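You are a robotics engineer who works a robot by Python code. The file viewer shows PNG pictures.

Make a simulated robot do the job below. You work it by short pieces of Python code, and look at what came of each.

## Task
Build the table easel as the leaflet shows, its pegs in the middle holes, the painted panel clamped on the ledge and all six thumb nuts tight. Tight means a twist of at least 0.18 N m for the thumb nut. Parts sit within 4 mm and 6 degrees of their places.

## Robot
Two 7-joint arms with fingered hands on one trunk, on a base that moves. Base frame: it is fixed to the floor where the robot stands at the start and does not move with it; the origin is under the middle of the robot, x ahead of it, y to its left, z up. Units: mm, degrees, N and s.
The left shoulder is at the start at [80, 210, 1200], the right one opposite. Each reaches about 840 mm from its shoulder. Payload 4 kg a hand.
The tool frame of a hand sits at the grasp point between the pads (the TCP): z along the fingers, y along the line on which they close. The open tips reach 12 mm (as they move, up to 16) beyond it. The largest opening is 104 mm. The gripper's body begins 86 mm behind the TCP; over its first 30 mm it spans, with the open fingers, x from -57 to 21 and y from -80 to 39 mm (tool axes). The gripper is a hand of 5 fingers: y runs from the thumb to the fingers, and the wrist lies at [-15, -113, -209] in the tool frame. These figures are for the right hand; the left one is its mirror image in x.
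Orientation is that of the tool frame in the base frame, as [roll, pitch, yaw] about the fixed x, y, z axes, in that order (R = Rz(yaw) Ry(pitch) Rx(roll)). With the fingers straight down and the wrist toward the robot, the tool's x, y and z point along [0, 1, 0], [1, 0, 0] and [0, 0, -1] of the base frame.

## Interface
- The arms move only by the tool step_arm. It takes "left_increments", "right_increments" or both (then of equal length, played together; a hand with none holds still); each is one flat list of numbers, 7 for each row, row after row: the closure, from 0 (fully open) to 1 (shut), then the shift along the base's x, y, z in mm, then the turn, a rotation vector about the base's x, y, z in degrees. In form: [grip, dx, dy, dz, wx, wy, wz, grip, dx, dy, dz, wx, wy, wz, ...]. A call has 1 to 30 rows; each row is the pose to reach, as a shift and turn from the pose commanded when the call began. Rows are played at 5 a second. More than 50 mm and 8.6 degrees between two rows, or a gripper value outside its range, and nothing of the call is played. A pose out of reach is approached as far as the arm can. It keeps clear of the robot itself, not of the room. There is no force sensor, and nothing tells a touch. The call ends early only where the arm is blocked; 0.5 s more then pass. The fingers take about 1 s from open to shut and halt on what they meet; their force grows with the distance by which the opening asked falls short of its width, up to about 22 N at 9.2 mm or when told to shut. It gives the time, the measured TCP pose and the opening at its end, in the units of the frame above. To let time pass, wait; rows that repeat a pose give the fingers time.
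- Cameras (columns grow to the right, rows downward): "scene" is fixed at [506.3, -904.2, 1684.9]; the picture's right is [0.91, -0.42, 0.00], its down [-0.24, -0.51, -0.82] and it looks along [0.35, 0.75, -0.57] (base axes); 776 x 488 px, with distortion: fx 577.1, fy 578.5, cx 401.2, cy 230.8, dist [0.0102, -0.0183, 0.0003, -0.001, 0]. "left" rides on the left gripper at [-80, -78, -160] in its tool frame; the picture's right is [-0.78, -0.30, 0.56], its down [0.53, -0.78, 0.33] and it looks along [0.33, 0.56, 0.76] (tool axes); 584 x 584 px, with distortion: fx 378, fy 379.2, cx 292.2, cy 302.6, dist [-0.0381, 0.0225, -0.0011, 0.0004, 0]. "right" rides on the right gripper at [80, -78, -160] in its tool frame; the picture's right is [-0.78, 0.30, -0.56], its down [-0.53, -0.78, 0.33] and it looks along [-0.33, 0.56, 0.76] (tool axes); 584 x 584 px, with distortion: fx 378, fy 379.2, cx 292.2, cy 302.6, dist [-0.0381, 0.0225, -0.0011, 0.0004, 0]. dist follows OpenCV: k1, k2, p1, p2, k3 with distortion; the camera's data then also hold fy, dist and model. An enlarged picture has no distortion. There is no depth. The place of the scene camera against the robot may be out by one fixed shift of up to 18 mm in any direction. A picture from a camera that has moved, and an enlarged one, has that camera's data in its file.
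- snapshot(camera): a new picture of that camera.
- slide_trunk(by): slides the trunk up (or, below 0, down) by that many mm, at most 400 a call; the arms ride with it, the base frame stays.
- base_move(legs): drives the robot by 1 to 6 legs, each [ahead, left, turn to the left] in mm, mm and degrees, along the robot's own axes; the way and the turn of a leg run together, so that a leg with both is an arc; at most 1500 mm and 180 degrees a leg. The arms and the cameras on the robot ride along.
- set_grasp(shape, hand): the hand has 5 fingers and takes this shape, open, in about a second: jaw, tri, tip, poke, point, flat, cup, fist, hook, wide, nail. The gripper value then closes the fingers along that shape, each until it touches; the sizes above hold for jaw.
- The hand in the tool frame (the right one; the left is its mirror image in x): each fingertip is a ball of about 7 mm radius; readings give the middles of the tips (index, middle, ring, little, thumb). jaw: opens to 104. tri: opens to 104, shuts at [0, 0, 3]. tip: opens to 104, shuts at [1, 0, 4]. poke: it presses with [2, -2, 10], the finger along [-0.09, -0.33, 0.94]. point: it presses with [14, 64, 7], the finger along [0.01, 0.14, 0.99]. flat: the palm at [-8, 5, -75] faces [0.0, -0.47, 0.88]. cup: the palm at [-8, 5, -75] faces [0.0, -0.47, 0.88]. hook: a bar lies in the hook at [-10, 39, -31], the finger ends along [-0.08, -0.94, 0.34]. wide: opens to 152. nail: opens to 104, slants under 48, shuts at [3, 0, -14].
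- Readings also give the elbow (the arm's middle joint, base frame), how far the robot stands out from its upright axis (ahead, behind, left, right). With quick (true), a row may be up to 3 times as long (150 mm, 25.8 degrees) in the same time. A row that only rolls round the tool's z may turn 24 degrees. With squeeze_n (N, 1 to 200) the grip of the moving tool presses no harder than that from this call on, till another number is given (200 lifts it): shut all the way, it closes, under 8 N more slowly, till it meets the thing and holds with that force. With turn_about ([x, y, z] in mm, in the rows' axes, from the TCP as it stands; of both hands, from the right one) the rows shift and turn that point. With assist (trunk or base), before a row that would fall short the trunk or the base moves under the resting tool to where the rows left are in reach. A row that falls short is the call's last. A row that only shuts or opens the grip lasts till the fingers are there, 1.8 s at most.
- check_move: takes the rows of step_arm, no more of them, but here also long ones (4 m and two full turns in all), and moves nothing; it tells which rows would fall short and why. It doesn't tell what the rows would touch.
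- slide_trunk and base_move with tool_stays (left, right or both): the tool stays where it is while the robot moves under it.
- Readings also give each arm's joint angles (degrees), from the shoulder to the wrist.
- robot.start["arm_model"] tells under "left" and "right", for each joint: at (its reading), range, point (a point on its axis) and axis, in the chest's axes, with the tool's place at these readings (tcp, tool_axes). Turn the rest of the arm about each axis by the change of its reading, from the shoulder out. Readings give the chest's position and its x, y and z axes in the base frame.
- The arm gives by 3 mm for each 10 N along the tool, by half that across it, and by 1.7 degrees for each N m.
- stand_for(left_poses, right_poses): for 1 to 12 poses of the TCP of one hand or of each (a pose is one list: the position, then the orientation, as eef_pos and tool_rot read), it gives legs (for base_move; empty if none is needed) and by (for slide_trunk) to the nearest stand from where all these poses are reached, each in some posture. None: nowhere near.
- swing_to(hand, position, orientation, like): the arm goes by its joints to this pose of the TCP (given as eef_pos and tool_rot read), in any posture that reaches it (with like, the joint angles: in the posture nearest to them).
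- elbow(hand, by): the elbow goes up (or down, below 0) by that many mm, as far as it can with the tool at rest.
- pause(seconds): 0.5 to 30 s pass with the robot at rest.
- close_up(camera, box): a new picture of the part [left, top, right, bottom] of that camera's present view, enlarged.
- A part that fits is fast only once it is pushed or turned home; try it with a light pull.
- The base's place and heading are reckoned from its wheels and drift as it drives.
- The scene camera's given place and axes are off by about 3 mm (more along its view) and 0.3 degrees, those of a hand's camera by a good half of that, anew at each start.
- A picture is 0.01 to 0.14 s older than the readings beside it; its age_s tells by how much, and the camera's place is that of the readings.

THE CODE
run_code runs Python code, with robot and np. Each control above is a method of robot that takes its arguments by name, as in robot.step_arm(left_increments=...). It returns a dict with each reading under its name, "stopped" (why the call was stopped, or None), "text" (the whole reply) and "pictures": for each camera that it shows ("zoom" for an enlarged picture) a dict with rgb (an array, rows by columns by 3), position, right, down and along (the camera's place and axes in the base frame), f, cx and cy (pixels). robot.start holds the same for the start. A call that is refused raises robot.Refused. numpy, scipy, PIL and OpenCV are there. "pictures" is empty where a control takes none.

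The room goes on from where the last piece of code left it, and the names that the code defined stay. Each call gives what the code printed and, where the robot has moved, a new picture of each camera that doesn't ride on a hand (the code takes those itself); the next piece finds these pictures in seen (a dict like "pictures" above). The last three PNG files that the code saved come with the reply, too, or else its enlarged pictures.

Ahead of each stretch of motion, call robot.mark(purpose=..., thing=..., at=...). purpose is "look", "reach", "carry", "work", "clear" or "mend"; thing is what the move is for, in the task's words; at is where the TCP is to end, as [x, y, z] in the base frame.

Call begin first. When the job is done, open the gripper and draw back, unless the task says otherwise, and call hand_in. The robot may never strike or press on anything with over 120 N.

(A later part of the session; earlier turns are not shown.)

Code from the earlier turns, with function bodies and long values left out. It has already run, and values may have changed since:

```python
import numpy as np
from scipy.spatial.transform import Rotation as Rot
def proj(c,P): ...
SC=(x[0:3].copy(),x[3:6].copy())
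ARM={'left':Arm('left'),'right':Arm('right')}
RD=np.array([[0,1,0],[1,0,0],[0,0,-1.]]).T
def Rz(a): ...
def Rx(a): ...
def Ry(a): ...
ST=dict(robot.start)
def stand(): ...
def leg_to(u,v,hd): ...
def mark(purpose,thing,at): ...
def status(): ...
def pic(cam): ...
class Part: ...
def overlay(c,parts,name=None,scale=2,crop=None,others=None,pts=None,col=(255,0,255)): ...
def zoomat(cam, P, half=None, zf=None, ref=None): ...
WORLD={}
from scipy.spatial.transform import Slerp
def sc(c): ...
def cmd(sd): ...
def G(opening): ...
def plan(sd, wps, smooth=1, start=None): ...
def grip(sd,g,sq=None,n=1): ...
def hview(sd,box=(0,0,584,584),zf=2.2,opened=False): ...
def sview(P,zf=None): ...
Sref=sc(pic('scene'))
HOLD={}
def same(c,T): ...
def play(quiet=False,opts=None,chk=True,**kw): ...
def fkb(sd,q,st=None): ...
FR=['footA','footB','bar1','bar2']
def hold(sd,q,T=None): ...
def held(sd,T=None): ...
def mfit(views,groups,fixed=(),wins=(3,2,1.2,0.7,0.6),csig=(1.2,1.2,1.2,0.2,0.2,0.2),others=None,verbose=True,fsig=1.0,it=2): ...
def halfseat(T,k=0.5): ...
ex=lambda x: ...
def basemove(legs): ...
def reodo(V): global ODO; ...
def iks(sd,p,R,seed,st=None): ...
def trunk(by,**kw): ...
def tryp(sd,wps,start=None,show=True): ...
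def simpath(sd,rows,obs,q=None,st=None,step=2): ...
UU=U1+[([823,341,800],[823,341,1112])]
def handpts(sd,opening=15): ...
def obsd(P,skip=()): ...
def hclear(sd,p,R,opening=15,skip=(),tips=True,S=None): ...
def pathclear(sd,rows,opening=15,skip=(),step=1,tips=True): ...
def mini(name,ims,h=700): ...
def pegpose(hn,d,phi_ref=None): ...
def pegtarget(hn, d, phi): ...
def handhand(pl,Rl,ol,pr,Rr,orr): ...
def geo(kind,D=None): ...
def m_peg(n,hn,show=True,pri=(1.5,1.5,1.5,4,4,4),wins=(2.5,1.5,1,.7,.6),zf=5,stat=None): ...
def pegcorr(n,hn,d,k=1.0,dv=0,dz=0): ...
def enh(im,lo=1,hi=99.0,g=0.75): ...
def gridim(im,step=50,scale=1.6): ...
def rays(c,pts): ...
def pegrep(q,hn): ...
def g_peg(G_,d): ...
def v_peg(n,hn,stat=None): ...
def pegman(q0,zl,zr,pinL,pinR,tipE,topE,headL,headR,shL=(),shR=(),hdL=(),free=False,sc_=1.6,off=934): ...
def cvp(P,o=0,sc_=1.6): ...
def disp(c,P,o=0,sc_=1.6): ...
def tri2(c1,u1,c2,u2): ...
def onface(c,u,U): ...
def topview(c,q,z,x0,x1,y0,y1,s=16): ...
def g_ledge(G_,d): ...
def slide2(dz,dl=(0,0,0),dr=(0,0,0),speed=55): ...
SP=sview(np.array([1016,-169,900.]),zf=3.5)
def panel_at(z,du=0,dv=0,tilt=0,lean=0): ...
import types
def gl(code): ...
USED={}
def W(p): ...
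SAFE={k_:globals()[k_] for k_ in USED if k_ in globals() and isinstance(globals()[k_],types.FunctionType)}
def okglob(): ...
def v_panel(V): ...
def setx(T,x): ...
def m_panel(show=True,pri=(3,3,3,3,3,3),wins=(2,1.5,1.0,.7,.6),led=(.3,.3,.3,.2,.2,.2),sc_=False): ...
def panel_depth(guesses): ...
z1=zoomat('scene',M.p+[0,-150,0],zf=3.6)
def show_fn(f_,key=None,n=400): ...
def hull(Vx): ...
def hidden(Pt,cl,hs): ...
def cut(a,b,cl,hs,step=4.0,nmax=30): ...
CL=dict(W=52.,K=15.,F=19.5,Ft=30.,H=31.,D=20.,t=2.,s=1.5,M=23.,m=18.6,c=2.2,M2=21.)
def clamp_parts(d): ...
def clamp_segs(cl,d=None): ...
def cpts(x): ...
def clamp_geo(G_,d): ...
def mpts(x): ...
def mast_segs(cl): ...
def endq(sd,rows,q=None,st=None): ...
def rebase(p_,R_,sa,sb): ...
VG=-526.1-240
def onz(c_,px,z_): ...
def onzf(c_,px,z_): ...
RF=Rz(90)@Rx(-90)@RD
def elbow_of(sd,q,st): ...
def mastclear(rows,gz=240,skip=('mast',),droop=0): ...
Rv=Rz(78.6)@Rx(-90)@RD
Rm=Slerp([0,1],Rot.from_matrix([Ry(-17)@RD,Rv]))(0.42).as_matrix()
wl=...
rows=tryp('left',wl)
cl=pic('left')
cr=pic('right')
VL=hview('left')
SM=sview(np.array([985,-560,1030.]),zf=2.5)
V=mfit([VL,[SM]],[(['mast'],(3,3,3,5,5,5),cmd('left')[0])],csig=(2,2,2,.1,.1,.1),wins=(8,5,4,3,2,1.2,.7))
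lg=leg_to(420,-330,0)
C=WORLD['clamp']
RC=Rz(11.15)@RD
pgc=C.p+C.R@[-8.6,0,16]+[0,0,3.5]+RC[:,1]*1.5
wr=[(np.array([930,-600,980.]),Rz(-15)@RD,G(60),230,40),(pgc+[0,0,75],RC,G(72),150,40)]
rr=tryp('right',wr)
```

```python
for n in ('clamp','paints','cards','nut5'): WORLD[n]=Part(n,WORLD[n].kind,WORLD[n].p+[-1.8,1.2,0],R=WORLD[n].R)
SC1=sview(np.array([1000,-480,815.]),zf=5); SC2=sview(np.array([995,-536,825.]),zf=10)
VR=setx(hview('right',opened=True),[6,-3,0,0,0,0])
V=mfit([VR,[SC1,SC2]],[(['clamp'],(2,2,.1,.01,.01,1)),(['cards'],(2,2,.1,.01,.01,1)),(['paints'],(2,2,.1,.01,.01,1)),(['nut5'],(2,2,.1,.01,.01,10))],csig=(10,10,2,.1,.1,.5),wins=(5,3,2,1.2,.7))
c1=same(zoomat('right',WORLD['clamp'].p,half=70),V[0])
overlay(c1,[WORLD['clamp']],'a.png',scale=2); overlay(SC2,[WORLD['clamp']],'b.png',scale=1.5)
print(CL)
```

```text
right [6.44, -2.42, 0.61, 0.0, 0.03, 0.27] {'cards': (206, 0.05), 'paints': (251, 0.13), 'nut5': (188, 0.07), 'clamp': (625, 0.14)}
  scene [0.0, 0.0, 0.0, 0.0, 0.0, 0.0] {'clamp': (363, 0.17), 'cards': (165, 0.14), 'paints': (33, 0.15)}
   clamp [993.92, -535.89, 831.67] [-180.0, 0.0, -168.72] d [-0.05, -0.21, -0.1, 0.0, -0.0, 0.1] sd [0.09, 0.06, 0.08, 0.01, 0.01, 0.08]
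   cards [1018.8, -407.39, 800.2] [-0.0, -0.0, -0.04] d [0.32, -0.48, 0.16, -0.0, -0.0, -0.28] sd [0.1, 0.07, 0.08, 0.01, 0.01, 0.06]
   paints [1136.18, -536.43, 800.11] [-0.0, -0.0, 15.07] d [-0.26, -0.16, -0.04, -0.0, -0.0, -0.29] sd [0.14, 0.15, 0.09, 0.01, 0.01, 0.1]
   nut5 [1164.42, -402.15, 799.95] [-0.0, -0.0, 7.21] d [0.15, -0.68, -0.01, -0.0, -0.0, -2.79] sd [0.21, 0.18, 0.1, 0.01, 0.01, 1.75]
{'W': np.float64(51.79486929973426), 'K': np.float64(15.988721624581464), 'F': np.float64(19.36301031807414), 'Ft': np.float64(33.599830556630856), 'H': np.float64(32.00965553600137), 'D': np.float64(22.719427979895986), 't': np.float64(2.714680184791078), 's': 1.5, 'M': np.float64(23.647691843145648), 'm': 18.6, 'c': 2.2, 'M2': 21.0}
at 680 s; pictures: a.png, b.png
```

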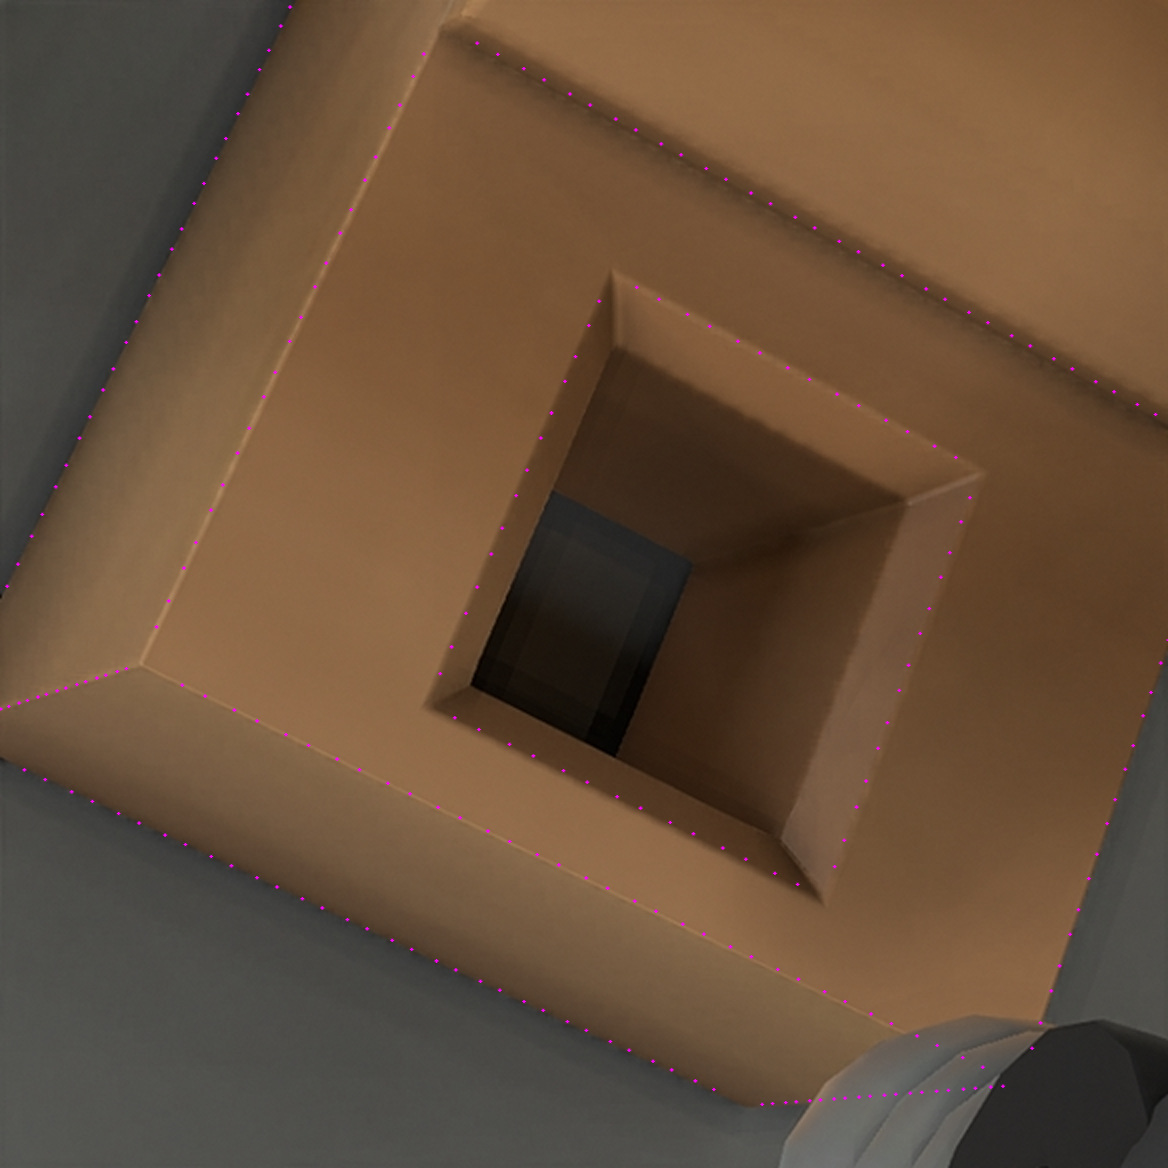

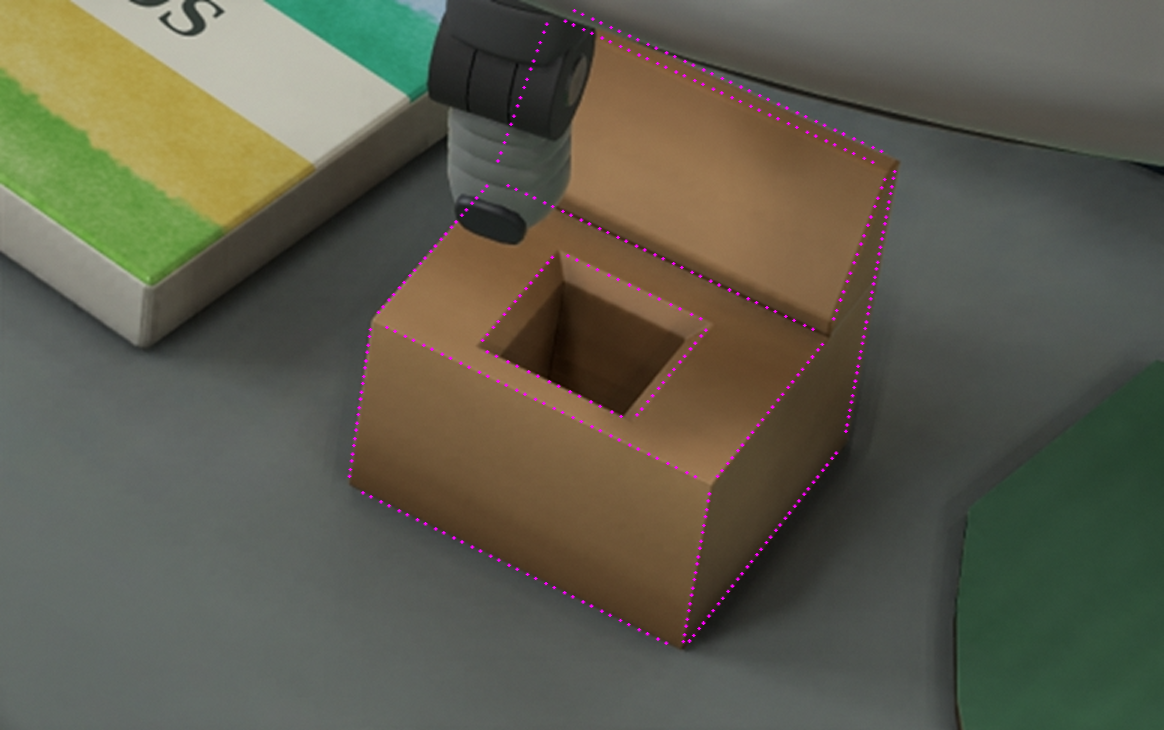

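```python
CL.update(M=24.2,M2=19.2,m=19.2,W=52.0,D=23.0)
V=reodo(V); VCL2=V
def rgrasp(zc=14.,yc=0.):   # right tool pose in clamp coordinates
    R_=np.array([[0,1,0],[-1,0,0],[0,0,1.]]).T
    return np.array([-8.8-1.5,yc,zc-3.5]),R_
def lgrasp(be=68,xc=-15.,zc=17.):
    b=np.radians(be); z_=np.array([np.cos(b),0,-np.sin(b)]); y_=np.array([0,1.,0]); R_=np.c_[np.cross(y_,z_),y_,z_]
    return np.array([xc,1.5,zc])-3.5*z_,R_
print(np.linalg.det(rgrasp()[1]), (WORLD['clamp'].R@rgrasp()[1]@RC.T).round(2))
for be in (45,55,62,68,75):
    for xc in (-10,-15,-19):
        pl_,Rl_=lgrasp(be,xc); pr_,Rr_=rgrasp()
        HPl=handpts('left',50); Pw=pl_+HPl[:,:3]@Rl_.T
        # mast through the clamp at the end: square part to 92 above clamp bottom, pin to 108
        dm=np.array([max(np.hypot(max(abs(p_[0])-9,0),max(abs(p_[1])-9,0)),0) if p_[2]<98 else np.linalg.norm(p_-[0,0,min(p_[2],108)])-5 for p_ in Pw])-HPl[:,3]
        print(be,xc,'hand-hand',handhand(pl_,Rl_,72,pr_,Rr_,49),handhand(pl_,Rl_,52,pr_,Rr_,70),'mast',dm.min().round(1),'low',(Pw[:,2]-HPl[:,3]).min().round(1))
```

```text
ODO [ 16.92 -21.45  -0.74] -> [ 15.47 -15.34  -1.01]
  rest right [-0.   -0.    0.59  0.    0.03  0.  ]
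1.0 [[ 1. -0. -0.]
 [ 0.  1.  0.]
 [ 0. -0.  1.]]
45 -10 hand-hand 25.5 18.7 mast 15.0 low 3.3
45 -15 hand-hand 26.4 21.9 mast 15.9 low 3.3
45 -19 hand-hand 24.6 21.9 mast 16.8 low 3.3
55 -10 hand-hand 28.4 24.5 mast 15.0 low 4.4
55 -15 hand-hand 25.8 24.5 mast 15.9 low 4.4
55 -19 hand-hand 24.1 21.6 mast 16.7 low 4.4
62 -10 hand-hand 28.0 27.9 mast 15.0 low 5.3
62 -15 hand-hand 25.5 24.0 mast 15.8 low 5.3
62 -19 hand-hand 23.8 21.1 mast 16.6 low 5.3
68 -10 hand-hand 27.7 27.5 mast 15.0 low 6.2
68 -15 hand-hand 25.2 23.7 mast 15.8 low 6.2
68 -19 hand-hand 23.6 20.8 mast 16.6 low 6.2
75 -10 hand-hand 27.5 27.2 mast 15.0 low 7.2
75 -15 hand-hand 25.0 23.3 mast 15.8 low 7.2
75 -19 hand-hand 23.4 20.5 mast 16.6 low 7.2
at 680 s; pictures: none, as the robot has not moved
```

```python
halfseat(V[0],0.8)
C=WORLD['clamp']; a_,b_=rgrasp(); pgc=C.p+C.R@a_+C.R@[0.6,0,0]; RC=C.R@b_; print(pgc)
rr=plan('right',[(pgc+[0,0,45],RC,G(72),100,30),(pgc,RC,G(66),70,30)]); print(pathclear('right',rr,opening=68))
play(right=rr)
grip('right',1.0,12)
VR=hview('right')
V=mfit([VR],[(['clamp'],(2,2,.3,.5,.5,2))],fixed=['cards','paints','nut5'],csig=(2,2,2,.15,.15,.2),wins=(3,2,1.2,.7))
hold('right',WORLD['clamp'],V[0])
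overlay(same(pic('right'),V[0]),[WORLD[n] for n in ('clamp','paints','cards','nut5')],'a.png',scale=1.5)
```

```text
[1003.43 -533.99  821.17]
[(22.0, 'clamp'), (10.7, 'clamp'), (9.1, 'clamp'), (9.1, 'clamp'), (8.8, 'clamp'), (6.2, 'mailer')]
right at [1006.8, -533.5, 822.2] off [3.4, 0.4, 1.0] [-0.18, -0.14, 0.21] open 67.9 q [37, 67, -122, 62, 43, -22, 55] t 682.7
right at [1007.0, -533.6, 822.3] off [3.6, 0.4, 1.1] [-0.18, -0.14, 0.21] open 43.3 q [37, 67, -122, 62, 43, -22, 55] t 684.4
  tips [[8.9, 28.5, 4.1], [-8.7, 27.6, 3.7], [-24.1, -7.6, -58.7], [-35.8, -8.3, -65.6], [0.2, -32.1, 2.6]]
  right [-0.72, 0.28, 0.25, 0.01, 0.03, 0.27] {'cards': (207, 0.05), 'nut5': (163, 0.12), 'paints': (210, 0.11), 'clamp': (250, 0.11)}
   clamp [994.23, -535.76, 831.37] [-179.88, -0.19, -167.3] d [0.32, 0.12, -0.3, -0.15, 0.16, 1.42] sd [0.17, 0.22, 0.23, 0.37, 0.21, 0.29]
  in hand [0.07, -9.57, -8.67] [0.1, 0.3, -91.4] tcp [1003.6, -534.0, 822.7] cmd off [0.2, 0.0, 1.5]
at 684 s; pictures: scene, a.png
```

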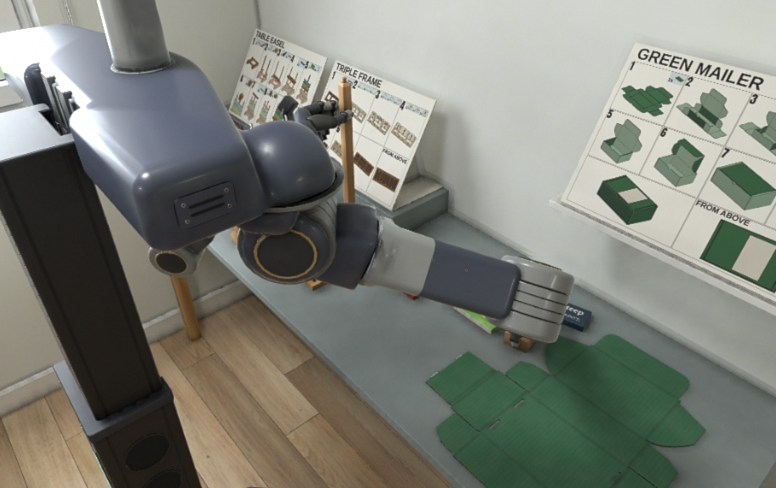

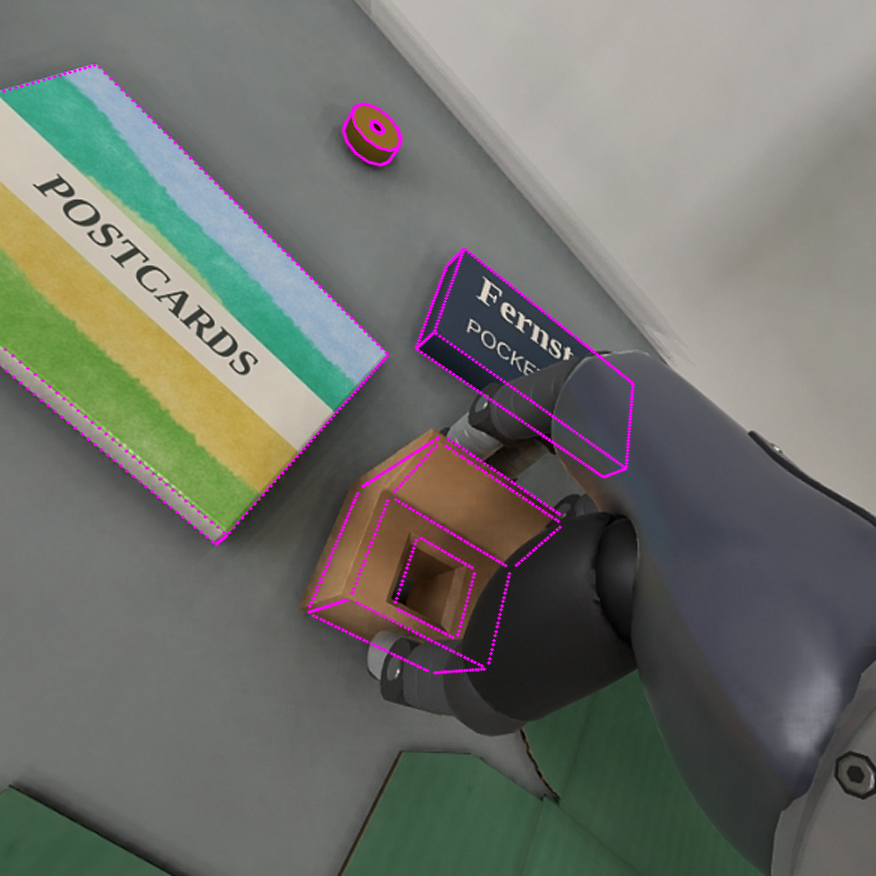

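```python
C=WORLD['clamp']; WORLD['clamp']=Part('clamp','clamp',C.p+C.R@[0,3,0],R=C.R)
SC2=sview(np.array([995,-536,825.]),zf=10)
V=mfit([VR,[SC2]],[(['clamp'],(3,3,1,2,2,3))],fixed=['cards','paints','nut5'],csig=(2,2,2,.15,.15,.2),wins=(4,3,2,1.2,.7))
hold('right',WORLD['clamp'],V[0])
overlay(same(pic('right'),V[0]),[WORLD[n] for n in ('clamp','paints','cards','nut5')],'a.png',scale=1.5); overlay(SC2,[WORLD['clamp']],'b.png',scale=1.3)
```

```text
Traceback (most recent call last):
  File "code369", line 2, in <module>
    SC2=sview(np.array([995,-536,825.]),zf=10)
KeyError: slice(None, 3, None)
at 684 s; pictures: 6083_zoom.png
```

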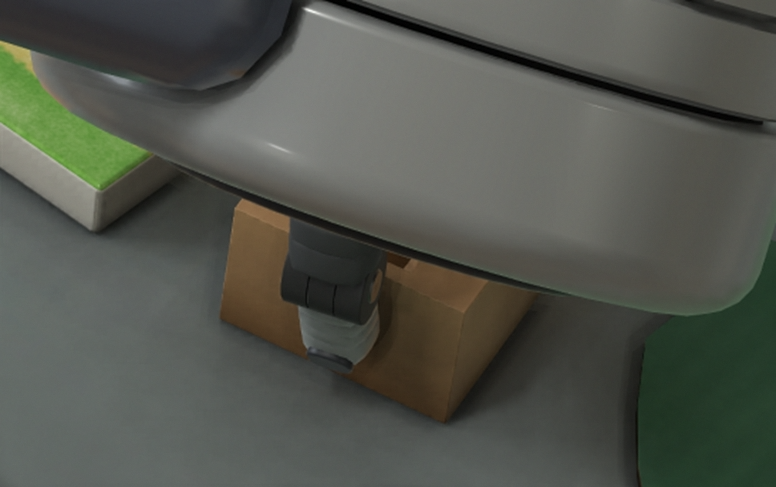

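```python
print(type(sc)); 
for n_ in ('sc','sview','zoomat','adj','fixs'):
    f_=SAFE.get(n_,globals().get(n_)); show_fn(f_,n=260); print()
print([k_ for k_,v_ in USED.items() if k_.startswith('SC') or k_.startswith('S') and len(k_)<5], USED.get('SC2'), USED.get('SC1'), SC)
```

```text
<class 'function'>
sc (c) c 'cam' BINARY_SUBSCR 'scene' bool(==) to L1 adj + NULL c SC2 None 3 BINARY_SLICE SC2 3 None BINARY_SLICE CALL RETURN_VALUE c RETURN_VALUE

sview (P, zf=None) sc + NULL zoomat + NULL 'scene' P, zf Sref ('zf', 'ref') CALL_KW CALL RETURN_VALUE

zoomat (cam, P, half=None, zf=None, ref=None) ref COPY TO_BOOL to L1 pic + NULL cam CALL ref proj + NULL ref, P CALL uv, cam 'scene' bool(==) to L2 (776, 488) to L3 (584, 584) UNPACK_SEQUENCE Wd, H uv min + NULL|self 0 CALL uv max + NULL|self 0 CALL hi, lo lo, hi + 2 / c zf COPY TO_BOOL to L4 min + NULL 6 Wd, hi 0 BINARY_SUBSCR lo 0 BINARY_SUBSCR - 1e-06 + / 1.15 / H, hi 1 BINARY_SUBSCR lo 1 BINARY_SUBSCR - 1e-06 + / 1.15 / CALL z max + NULL z 1.01 CALL z Wd, z / H, z / hh, w min + NULL max + NULL c 0 BINARY_SUBSCR w 2 / - 0 CALL Wd, w - CALL x min + NULL max + NULL c 1 BINARY_SUBSCR hh 2 / - 0 CALL H, hh - CALL y zoom + NULL cam, x y, x w + y, hh + BUILD_LIST CALL RETURN_VALUE

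adj (c, dp, dr) dict + NULL c CALL c Rot from_rotvec + NULL|self np radians + NULL|self dr CALL CALL as_matrix + NULL|self CALL Rm np array + NULL|self c 'position' BINARY_SUBSCR float CALL dp + c 'position' STORE_SUBSCR ('right', 'down', 'along') GET_ITER to L2 k, Rm np array + NULL|self c, k BINARY_SUBSCR float CALL @ c, k STORE_SUBSCR to L1 END_FOR c RETURN_VALUE

fixs (c) adj + NULL c BUILD_LIST SC LIST_EXTEND INTRINSIC_LIST_TO_TUPLE CALL_FUNCTION_EX RETURN_VALUE

['SC', 'ST', 'SCORE'] None None (array([  2.73, -10.27,   0.48]), array([-0.05, -0.18, -0.27]))
at 684 s; pictures: none, as the robot has not moved
```

```python
raw=zoomat('scene',np.array([1000,-480,815.]),zf=5,ref=Sref)
print(raw['position'],z1['position'],SC1['position'],SP['position'])
Ra=np.c_[raw['right'],raw['down'],raw['along']]; Rb=np.c_[SC1['right'],SC1['down'],SC1['along']]
SC2=np.r_[SC1['position']-raw['position'],Rot.from_matrix(Rb@Ra.T).as_rotvec(degrees=True)]; print(SC2, raw['cx'],SC1['cx'])
SCAL=SC2.copy()
chk=sview(np.array([1000,-480,815.]),zf=5); print(proj(chk,np.array([[1000,-480,815.],[900,-300,900]]))-proj(SC1,np.array([[1000,-480,815.],[900,-300,900]])))
# refresh the list of names my helpers depend on
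USED={}
for n_,f_ in list(globals().items()):
    if isinstance(f_,types.FunctionType) and not f_.__code__.co_filename.startswith('/'):
        for g_ in gl(f_.__code__): USED.setdefault(g_,[]).append(n_)
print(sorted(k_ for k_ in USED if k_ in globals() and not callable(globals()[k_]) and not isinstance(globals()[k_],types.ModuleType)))
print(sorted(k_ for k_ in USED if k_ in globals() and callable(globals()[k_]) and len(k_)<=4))
sv=sview(np.array([995,-536,825.]),zf=10)
V=mfit([VR,[sv]],[(['clamp'],(3,3,1,2,2,3))],fixed=['cards','paints','nut5'],csig=(2,2,2,.15,.15,.2),wins=(4,3,2,1.2,.7))
hold('right',WORLD['clamp'],V[0])
overlay(same(pic('right'),V[0]),[WORLD[n] for n in ('clamp','paints','cards','nut5')],'a.png',scale=1.5); overlay(sv,[WORLD['clamp'],WORLD['cards']],'b.png',scale=1.3)
```

```text
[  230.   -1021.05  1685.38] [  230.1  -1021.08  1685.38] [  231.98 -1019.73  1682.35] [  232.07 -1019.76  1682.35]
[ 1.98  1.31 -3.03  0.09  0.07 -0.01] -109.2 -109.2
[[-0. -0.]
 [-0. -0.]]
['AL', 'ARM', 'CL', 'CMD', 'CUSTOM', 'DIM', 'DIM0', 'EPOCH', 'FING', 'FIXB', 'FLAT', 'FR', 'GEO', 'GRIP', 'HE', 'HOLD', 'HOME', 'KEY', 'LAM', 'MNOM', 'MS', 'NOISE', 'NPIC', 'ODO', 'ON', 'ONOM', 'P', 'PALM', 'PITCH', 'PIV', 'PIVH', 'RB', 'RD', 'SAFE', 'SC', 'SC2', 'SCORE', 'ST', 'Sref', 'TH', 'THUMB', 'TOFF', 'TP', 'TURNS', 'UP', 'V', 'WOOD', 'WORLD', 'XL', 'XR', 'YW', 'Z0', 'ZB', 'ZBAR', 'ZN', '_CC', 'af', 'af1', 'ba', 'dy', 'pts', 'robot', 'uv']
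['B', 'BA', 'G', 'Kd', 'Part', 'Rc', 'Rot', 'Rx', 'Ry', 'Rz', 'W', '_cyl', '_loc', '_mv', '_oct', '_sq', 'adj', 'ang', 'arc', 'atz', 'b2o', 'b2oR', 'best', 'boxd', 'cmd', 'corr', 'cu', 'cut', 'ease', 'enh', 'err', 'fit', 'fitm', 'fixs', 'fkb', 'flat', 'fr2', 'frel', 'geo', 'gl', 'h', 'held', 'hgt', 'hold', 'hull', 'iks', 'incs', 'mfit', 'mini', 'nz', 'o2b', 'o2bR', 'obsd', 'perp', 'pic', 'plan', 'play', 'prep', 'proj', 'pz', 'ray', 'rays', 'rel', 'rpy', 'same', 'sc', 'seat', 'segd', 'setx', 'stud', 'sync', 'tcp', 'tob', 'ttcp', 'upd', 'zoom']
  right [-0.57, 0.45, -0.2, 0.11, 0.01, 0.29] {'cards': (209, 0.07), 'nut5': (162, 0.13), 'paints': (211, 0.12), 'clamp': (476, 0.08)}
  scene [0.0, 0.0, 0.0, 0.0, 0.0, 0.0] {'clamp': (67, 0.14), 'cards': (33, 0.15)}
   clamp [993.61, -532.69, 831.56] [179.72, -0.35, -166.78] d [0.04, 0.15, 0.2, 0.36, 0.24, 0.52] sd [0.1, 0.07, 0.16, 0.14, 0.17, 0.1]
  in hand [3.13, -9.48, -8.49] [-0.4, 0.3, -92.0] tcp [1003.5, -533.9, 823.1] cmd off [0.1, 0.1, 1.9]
at 684 s; pictures: a.png, b.png
```

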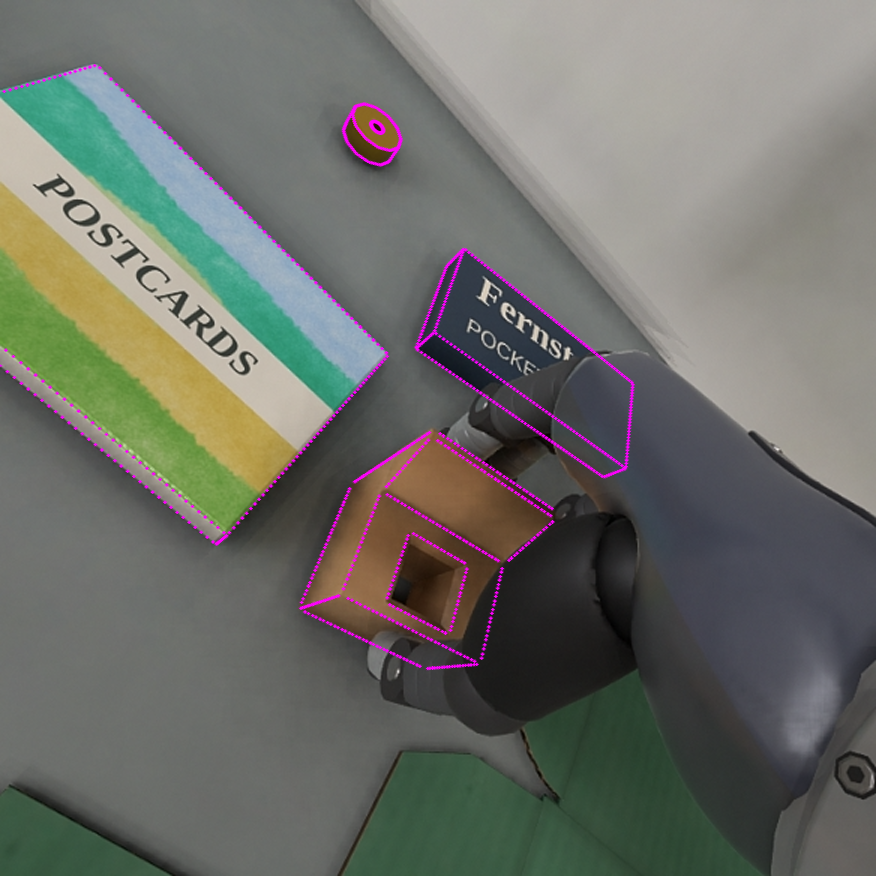

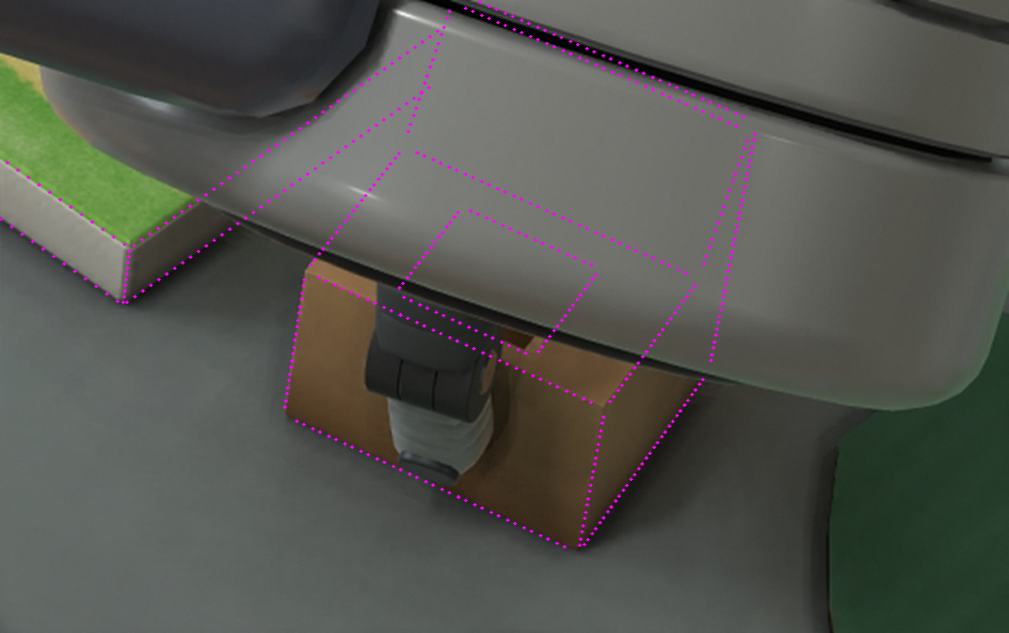

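```python
cr=pic('right'); maskR=VR[0].get('mask'); print(None if maskR is None else maskR.shape)
CAMP={'right':np.array([80,-78,-160.]),'left':np.array([-80,-78,-160.])}
CAMR={'right':np.array([[-0.78,0.30,-0.56],[-0.53,-0.78,0.33],[-0.33,0.56,0.76]]),'left':np.array([[-0.78,-0.30,0.56],[0.53,-0.78,0.33],[0.33,0.56,0.76]])}
def pix(sd,p_,R_,X):
    c_=CAMR[sd]@(R_.T@(np.array(X,float)-p_)-CAMP[sd]); return np.array([292+378*c_[0]/c_[2],302+379*c_[1]/c_[2]]),c_[2]
def freepix(sd,uv_,held_=False):
    x_,y_=uv_ if sd=='right' else (584-uv_[0],uv_[1])
    if not(25<x_<560 and 25<y_<560): return False
    if held_: return (x_<190) or (y_<235 and x_<350) or y_<215 or (y_>490 and x_<380)
    return (x_<235) or (y_<235 and x_<350) or y_<215 or (y_>490 and x_<380)
def armd(sd,q,st,skip=()):
    J=fkb(sd,q,st)[2]; P_=np.array([J[3]+(J[5]-J[3])*t for t in np.linspace(0,1,7)]+[J[1]+(J[3]-J[1])*t for t in (0.5,0.75)]+[J[6]]); r_=np.array([68,55,48,48,48,50,55,55,60,45.])
    d_=obsd(P_,skip=skip); k_=min(d_,key=lambda k:(d_[k]-r_).min()); return round(float((d_[k_]-r_).min())),k_
rg=np.random.default_rng(0); q0=np.array(ST['right_joint angles'],float); cand=[]
stI=np.array([375,60,0,1320.]); HOLE=np.array([822.6,260.7,927]); SOCK=np.array([822.6,260.7,850])
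for i in range(6000):
    p_=np.array([rg.uniform(880,1010),rg.uniform(40,200),rg.uniform(920,1060)]); R_=Rz(rg.uniform(0,110))@Ry(rg.uniform(-20,20))@Rx(rg.uniform(0,70))@RD
    cp=p_+R_@CAMP['right']
    if not all(freepix('right',pix('right',p_,R_,X)[0],True) and pix('right',p_,R_,X)[1]>0 for X in (HOLE,HOLE+[0,0,50],SOCK)): continue
    t=(191-cp[1])/(HOLE[1]-cp[1]); uu=cp[0]+t*(HOLE[0]-12-cp[0])
    if uu<838: continue
    w_=p_+R_@[-15,-113,-209]; dw=np.linalg.norm(w_-[455,-150,1320])
    if dw>565: continue
    cand.append((np.linalg.norm(cp-HOLE),p_,R_,cp,dw))
print(len(cand)); out=[]
for d_,p_,R_,cp,dw in sorted(cand,key=lambda c_:c_[0])[:120]:
    hc=hclear('right',p_,R_,50,skip=('clamp','mast'))
    if hc[0]<35: continue
    q,e=iks('right',p_,R_,np.array([10,75,-110,70,50,-40,30.]),stI); m=np.minimum(q-ARM['right'].rng[:,0],ARM['right'].rng[:,1]-q).min()
    if e>0.5: continue
    out.append((round(d_),p_.round().tolist(),Rot.from_matrix(R_@RD.T).as_euler('xyz',degrees=True).round().tolist(),cp.round().tolist(),pix('right',p_,R_,HOLE)[0].round().tolist(),hc,q.round().tolist(),round(m),armd('right',q,stI,('mast','clamp'))))
for o_ in out[:14]: print(o_)
```

```text
(584, 584)
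172
(238, [903.0, 190.0, 967.0], [13.0, 20.0, 36.0], [866.0, 217.0, 1157.0], [82.0, 329.0], (37.2, 'up1'), [-9.0, 77.0, -94.0, 43.0, 89.0, -58.0, 21.0], 41, (56, 'up1'))
(253, [920.0, 197.0, 980.0], [21.0, 10.0, 6.0], [873.0, 208.0, 1169.0], [82.0, 495.0], (38.2, 'up1'), [1.0, 71.0, -91.0, 63.0, 57.0, -52.0, 73.0], 53, (36, 'up1'))
(257, [904.0, 192.0, 940.0], [51.0, 6.0, 36.0], [898.0, 96.0, 1109.0], [122.0, 393.0], (35.8, 'ledge'), [4.0, 57.0, -77.0, 39.0, 119.0, -46.0, -13.0], 37, (110, 'up1'))
(266, [944.0, 134.0, 965.0], [5.0, 11.0, 71.0], [869.0, 113.0, 1144.0], [88.0, 123.0], (55.8, 'up1'), [-4.0, 77.0, -94.0, 36.0, 105.0, -58.0, -36.0], 34, (115, 'up1'))
(267, [934.0, 137.0, 978.0], [6.0, 17.0, 68.0], [865.0, 137.0, 1160.0], [96.0, 139.0], (45.9, 'up1'), [-7.0, 80.0, -96.0, 36.0, 102.0, -62.0, -27.0], 34, (106, 'up1'))
(267, [925.0, 200.0, 990.0], [27.0, 7.0, 16.0], [873.0, 183.0, 1178.0], [85.0, 481.0], (45.2, 'up1'), [5.0, 72.0, -91.0, 63.0, 67.0, -42.0, 58.0], 52, (58, 'up1'))
(268, [912.0, 165.0, 946.0], [37.0, -0.0, 46.0], [881.0, 85.0, 1121.0], [89.0, 322.0], (48.8, 'ledge'), [7.0, 61.0, -83.0, 43.0, 116.0, -47.0, -23.0], 41, (124, 'up1'))
(270, [915.0, 170.0, 983.0], [12.0, 11.0, 71.0], [858.0, 144.0, 1167.0], [132.0, 224.0], (44.4, 'up1'), [-7.0, 78.0, -91.0, 35.0, 107.0, -62.0, -31.0], 33, (94, 'up1'))
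(271, [910.0, 184.0, 959.0], [40.0, 18.0, 37.0], [919.0, 138.0, 1148.0], [115.0, 372.0], (45.0, 'up1'), [-1.0, 68.0, -84.0, 35.0, 110.0, -55.0, 3.0], 33, (107, 'up1'))
(272, [908.0, 194.0, 993.0], [19.0, 19.0, 45.0], [880.0, 202.0, 1186.0], [108.0, 329.0], (46.8, 'up1'), [-10.0, 78.0, -91.0, 36.0, 100.0, -62.0, 6.0], 34, (82, 'up1'))
(275, [915.0, 186.0, 974.0], [32.0, 20.0, 39.0], [915.0, 165.0, 1168.0], [105.0, 359.0], (51.6, 'up1'), [-6.0, 73.0, -86.0, 33.0, 107.0, -59.0, 5.0], 31, (102, 'up1'))
(276, [953.0, 186.0, 993.0], [8.0, -1.0, 72.0], [875.0, 126.0, 1162.0], [46.0, 249.0], (59.2, 'up1'), [-6.0, 75.0, -86.0, 33.0, 111.0, -55.0, -44.0], 31, (117, 'up1'))
(282, [953.0, 160.0, 999.0], [2.0, 10.0, 76.0], [868.0, 130.0, 1172.0], [80.0, 166.0], (59.6, 'up1'), [-7.0, 80.0, -92.0, 34.0, 105.0, -60.0, -40.0], 32, (114, 'up1'))
(284, [903.0, 165.0, 1016.0], [8.0, 17.0, 36.0], [850.0, 195.0, 1202.0], [71.0, 297.0], (45.1, 'up1'), [-1.0, 83.0, -95.0, 56.0, 86.0, -61.0, 26.0], 41, (75, 'up1'))
at 684 s; pictures: none, as the robot has not moved
```

```python
stN=stand().copy(); stI=np.array([375,60,0,stN[3]])
RV=Rz(38)@Ry(5)@Rx(46)@RD; PV=np.array([925,155,965.])
print(pix('right',PV,RV,HOLE),pix('right',PV,RV,SOCK),PV+RV@CAMP['right'])
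pv_,Rv_=rebase(PV,RV,stI,stN); pm_,Rm_=rebase([882,260,1215.],Rz(-0.6)@RF,stI,stN); print(pv_,pm_)
pr,Rr=cmd('right')
wr=[(pr+[0,0,50],Rr,1,90,30),(np.array([990,-450,930.]),Rz(20)@Rx(15)@RD,1,180,35),(pv_,Rv_,1,190,35)]
rr=tryp('right',wr); simpath('right',rr,UU,step=4); print(pathclear('right',rr,opening=50,skip=('clamp',)))
rl=tryp('left',[(pm_,Rm_,1,45,10)]); simpath('left',rl,UU,step=10)
print(handhand(pm_,Rm_,18,pv_,Rv_,50))
# sweep check of the drive
q_,_,_=endq('right',rr); ql_,_,_=endq('left',rl)
for s_ in np.linspace(0,1,6):
    st_=stN+(stI-stN)*s_; a_,b_=rebase(pv_,Rv_,stN,st_); c_,d_=rebase(pm_,Rm_,stN,st_)
    print(round(s_,1),hclear('right',a_,b_,50,skip=('clamp','mast')),armd('right',q_,st_,('clamp','mast')),hclear('left',c_,d_,18,skip=('clamp','mast')),armd('left',ql_,st_,('clamp','mast')),mastclear([(c_,d_,1)],skip=('mast','clamp')))
```

```text
(array([ 90.97, 372.66]), np.float64(261.2918886304648)) (array([147.51, 407.72]), np.float64(323.7556306208156)) [ 912.     69.31 1139.85]
[ 969.14 -233.24  965.  ] [ 927.08 -127.86 1215.  ]
13 every row is in reach
0 [1003.0, -534.0, 830.0] q [37, 68, -122, 63, 45, -22, 54] e 0.0 elb [707.0, -721.0, 1219.0] clear 737
4 [996.0, -490.0, 902.0] q [37, 80, -124, 73, 68, -19, 43] e 0.0 elb [719.0, -730.0, 1280.0] clear 701
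8 [981.0, -358.0, 945.0] q [29, 73, -108, 64, 111, -31, 2] e 0.0 elb [736.0, -694.0, 1241.0] clear 588
12 [969.0, -233.0, 965.0] q [9, 65, -89, 41, 128, -48, -15] e 0.0 elb [759.0, -600.0, 1194.0] clear 479
[(14.5, 'mailer'), (31.7, 'mailer'), (48.9, 'mailer'), (63.4, 'cards'), (77.5, 'cards'), (68.7, 'wshelf'), (61.0, 'wshelf'), (58.3, 'wshelf'), (56.6, 'wshelf'), (52.7, 'wshelf'), (50.1, 'wshelf'), (55.9, 'wshelf'), (61.7, 'wshelf')]
9 every row is in reach
0 [866.0, -133.0, 1227.0] q [57, 10, -101, 127, -77, -88, 145] e 0.0 elb [512.0, -57.0, 1025.0] clear 333
8 [927.0, -128.0, 1215.0] q [38, 17, -76, 117, -67, -85, 150] e 0.0 elb [554.0, -47.0, 1033.0] clear 327
143.7
0.0 (61.7, 'wshelf') (54, 'wshelf') (273.7, 'up1') (181, 'label') [(158, 'holder')]
0.2 (116.8, 'holder') (126, 'wshelf') (198.6, 'up1') (179, 'label') [(117, 'printer')]
0.4 (82.9, 'leaf') (193, 'holder') (126.3, 'up1') (186, 'label') [(104, 'printer')]
0.6 (79.9, 'leaf') (177, 'shelf') (65.1, 'up1') (137, 'up1') [(89, 'up1')]
0.8 (87.5, 'leaf') (138, 'leaf') (49.7, 'up1') (91, 'up1') [(54, 'up1')]
1.0 (68.1, 'up1') (145, 'leaf') (71.0, 'up2') (81, 'up1') [(66, 'ledge')]
at 684 s; pictures: scene
```

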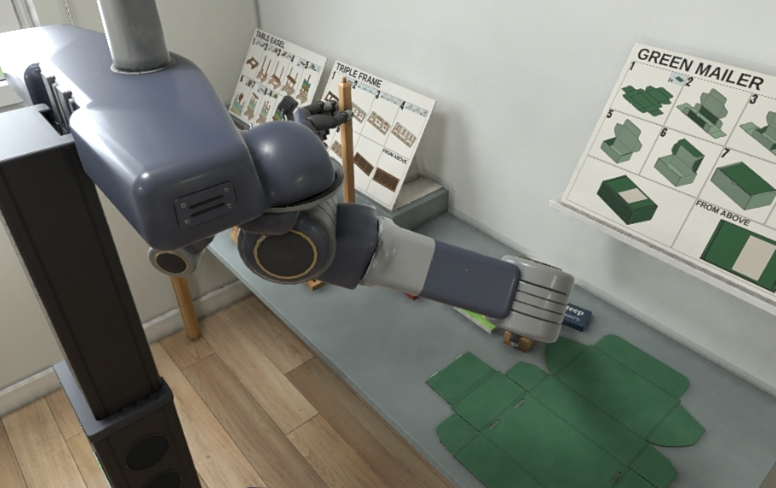

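```python
def armpath(sd,rows,skip=('clamp','mast'),q=None,st=None):
    q=np.array(ST[sd+'_joint angles'],float) if q is None else q; o=[]
    for p_,R_,g_ in rows:
        q,e=iks(sd,p_,R_,q,st); o.append(armd(sd,q,st,skip))
    return o
ap=armpath('right',rr); print(ap)
if min(a[0] for a in ap)>25:
    mark('carry','clamp block',PV)
    play(left=rl,right=rr); status()
    mark('carry','mast',[822,260.7,1075])
    basemove([leg_to(375,60,0)]); status()
    held('left'); held('right')
    overlay(pic('right'),[WORLD[n] for n in ['mast','ledge','rail','up1','up2','panel','clamp']+FR],'a.png',scale=2)
    overlay(pic('left'),[WORLD[n] for n in ['mast','ledge','rail','up1','up2','panel','clamp']+FR],'b.png',scale=1.5)
```

```text
[(115, 'wshelf'), (109, 'wshelf'), (102, 'wshelf'), (91, 'wshelf'), (81, 'wshelf'), (72, 'wshelf'), (64, 'wshelf'), (59, 'wshelf'), (55, 'wshelf'), (46, 'wshelf'), (43, 'wshelf'), (49, 'wshelf'), (54, 'wshelf')]
left at [929.6, -126.0, 1215.4] off [2.5, 1.9, 0.4] [0.19, 0.07, 0.3] open 9.6 q [37, 18, -75, 118, -68, -85, 149] t 687.7
right at [970.0, -233.0, 965.0] off [0.9, 0.3, 0.0] [-0.07, -0.03, -0.03] open 43.0 q [10, 65, -88, 43, 125, -47, -14] t 687.7
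left [ 929.59 -125.98 1215.4 ] rot [-69.47 -68.72  68.58] open 9.6 tri q [37, 18, -75, 118, -68, -85, 149] elb [557.0, -46.0, 1029.0]
right [ 970.03 -232.98  965.  ] rot [42.58 19.53 33.38] open 43.0 tri q [10, 65, -88, 43, 125, -47, -14] elb [757.0, -606.0, 1190.0]
stand [ 418.32 -323.36   -0.51 1319.9 ] t 687.7
left at [882.1, 264.8, 1215.7] off [7.0, 4.3, 0.7] [0.1, 0.17, 0.2] open 8.8 q [37, 18, -75, 118, -67, -85, 149] t 690.7
right at [922.5, 158.5, 965.8] off [3.8, 2.8, 0.8] [0.01, -0.15, -0.17] open 43.0 q [10, 65, -88, 43, 125, -47, -14] t 690.7
stand [ 369.14   57.92    0.29 1320.4 ]
left [ 882.14  264.82 1215.7 ] rot [-69.13 -69.12  69.21] open 8.8 tri q [37, 18, -75, 118, -67, -85, 149] elb [507.0, 339.0, 1034.0]
right [922.47 158.48 965.8 ] rot [42.53 19.65 34.05] open 43.0 tri q [10, 65, -88, 43, 125, -47, -14] elb [715.0, -217.0, 1191.0]
stand [ 369.14   57.92    0.29 1320.4 ] t 690.7
at 691 s; pictures: scene, a.png, b.png
```

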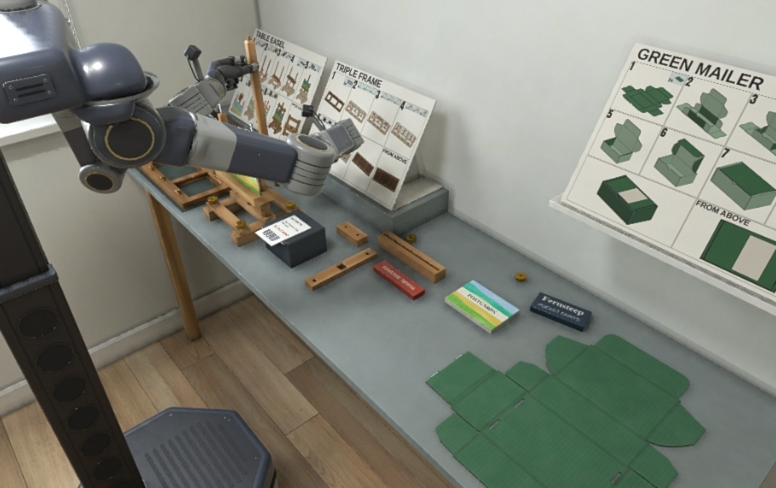

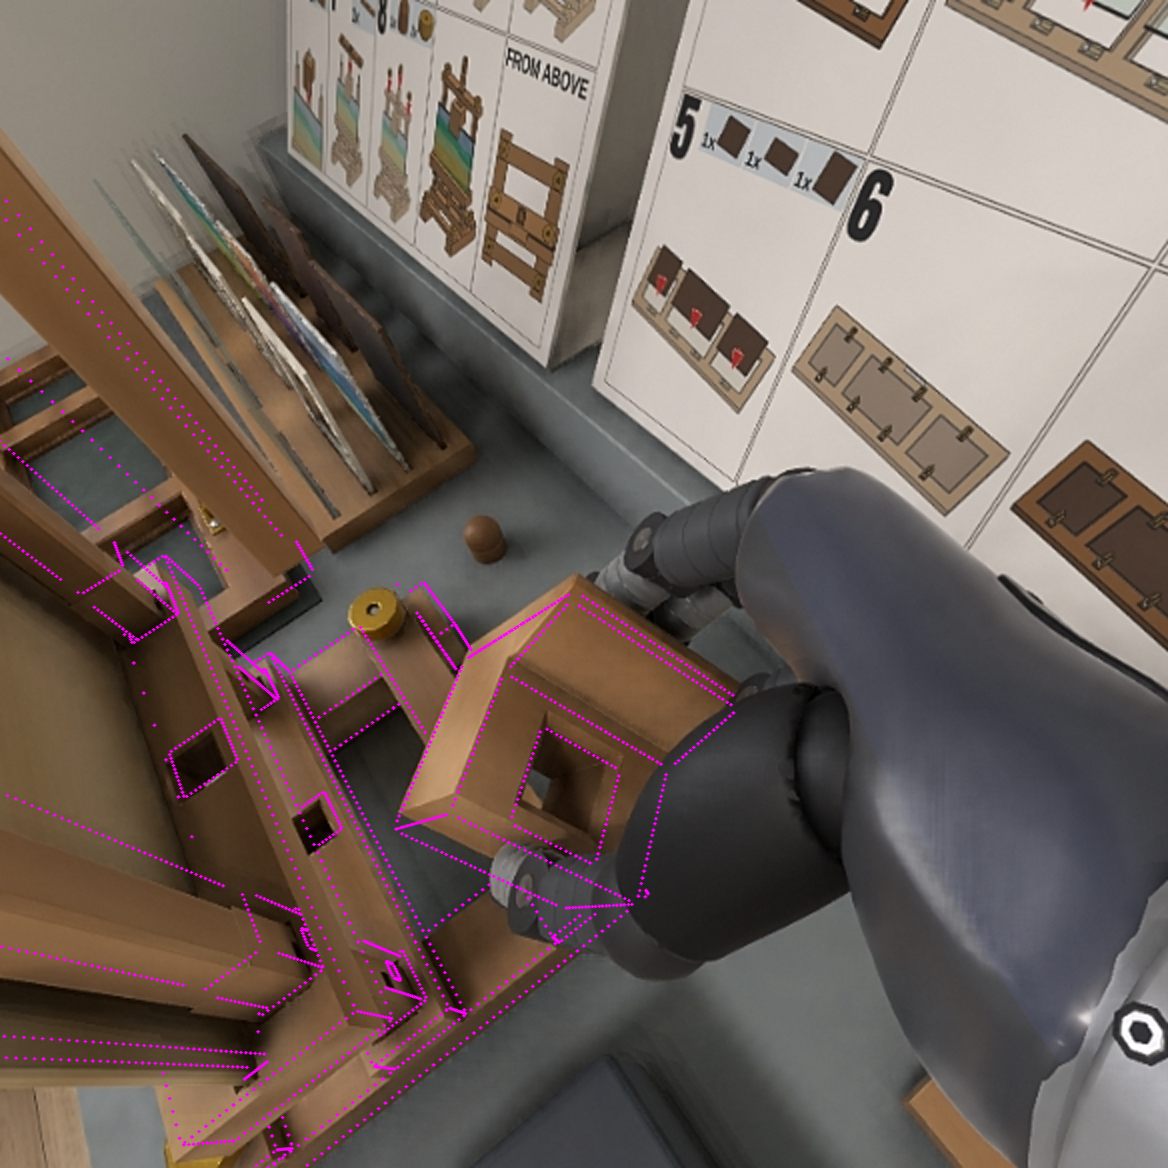

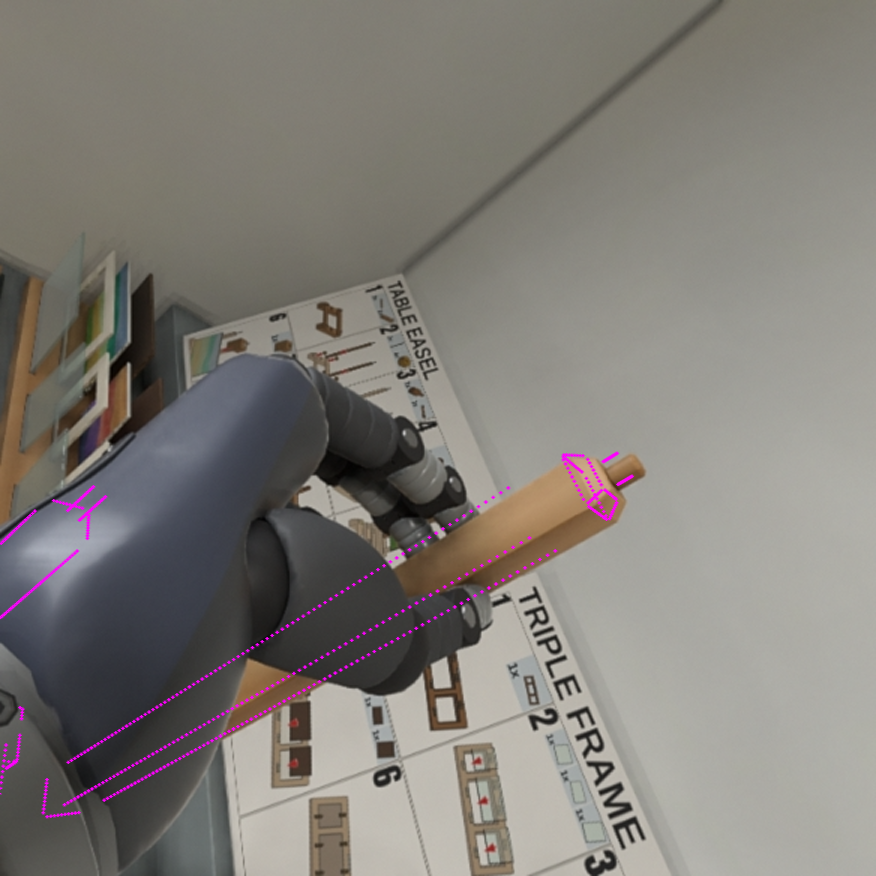

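```python
EAS=FR+['rail','up1','up2','ledge','nut3','nut4']
VR=hview('right')
V=mfit([VR],[(['clamp'],(3,3,3,4,4,4),cmd('right')[0])],fixed=EAS,csig=(6,6,4,.3,.3,.5),wins=(6,4,3,2,1.2,.7),others=[WORLD[n] for n in WORLD if n not in('holder',)])
hold('right',WORLD['clamp'],V[0])
overlay(same(pic('right'),V[0]),[WORLD[n] for n in EAS+['panel','clamp']],'a.png',scale=2)
print(ST['left_fingertips'])
```

```text
Traceback (most recent call last):
  File "code375", line 3, in <module>
    V=mfit([VR],[(['clamp'],(3,3,3,4,4,4),cmd('right')[0])],fixed=EAS,csig=(6,6,4,.3,.3,.5),wins=(6,4,3,2,1.2,.7),others=[WORLD[n] for n in WORLD if n not in('holder',)])
  File "code129", line 21, in mfit
    cur={n:part(n,X) for n in base}; oth=[cur.get(n,q) for n,q in WORLD.items()] if others is None else [cur.get(n,WORLD[n]) for n in others]
                                                                                                                   ~~~~~^^^
KeyError: footA p=[823.21, 340.78, 799.95] yaw=0.01 zaxis=[0.0, 0.0]
at 691 s; pictures: 6104_zoom.png, 6105_zoom.png, 6106_zoom.png
```

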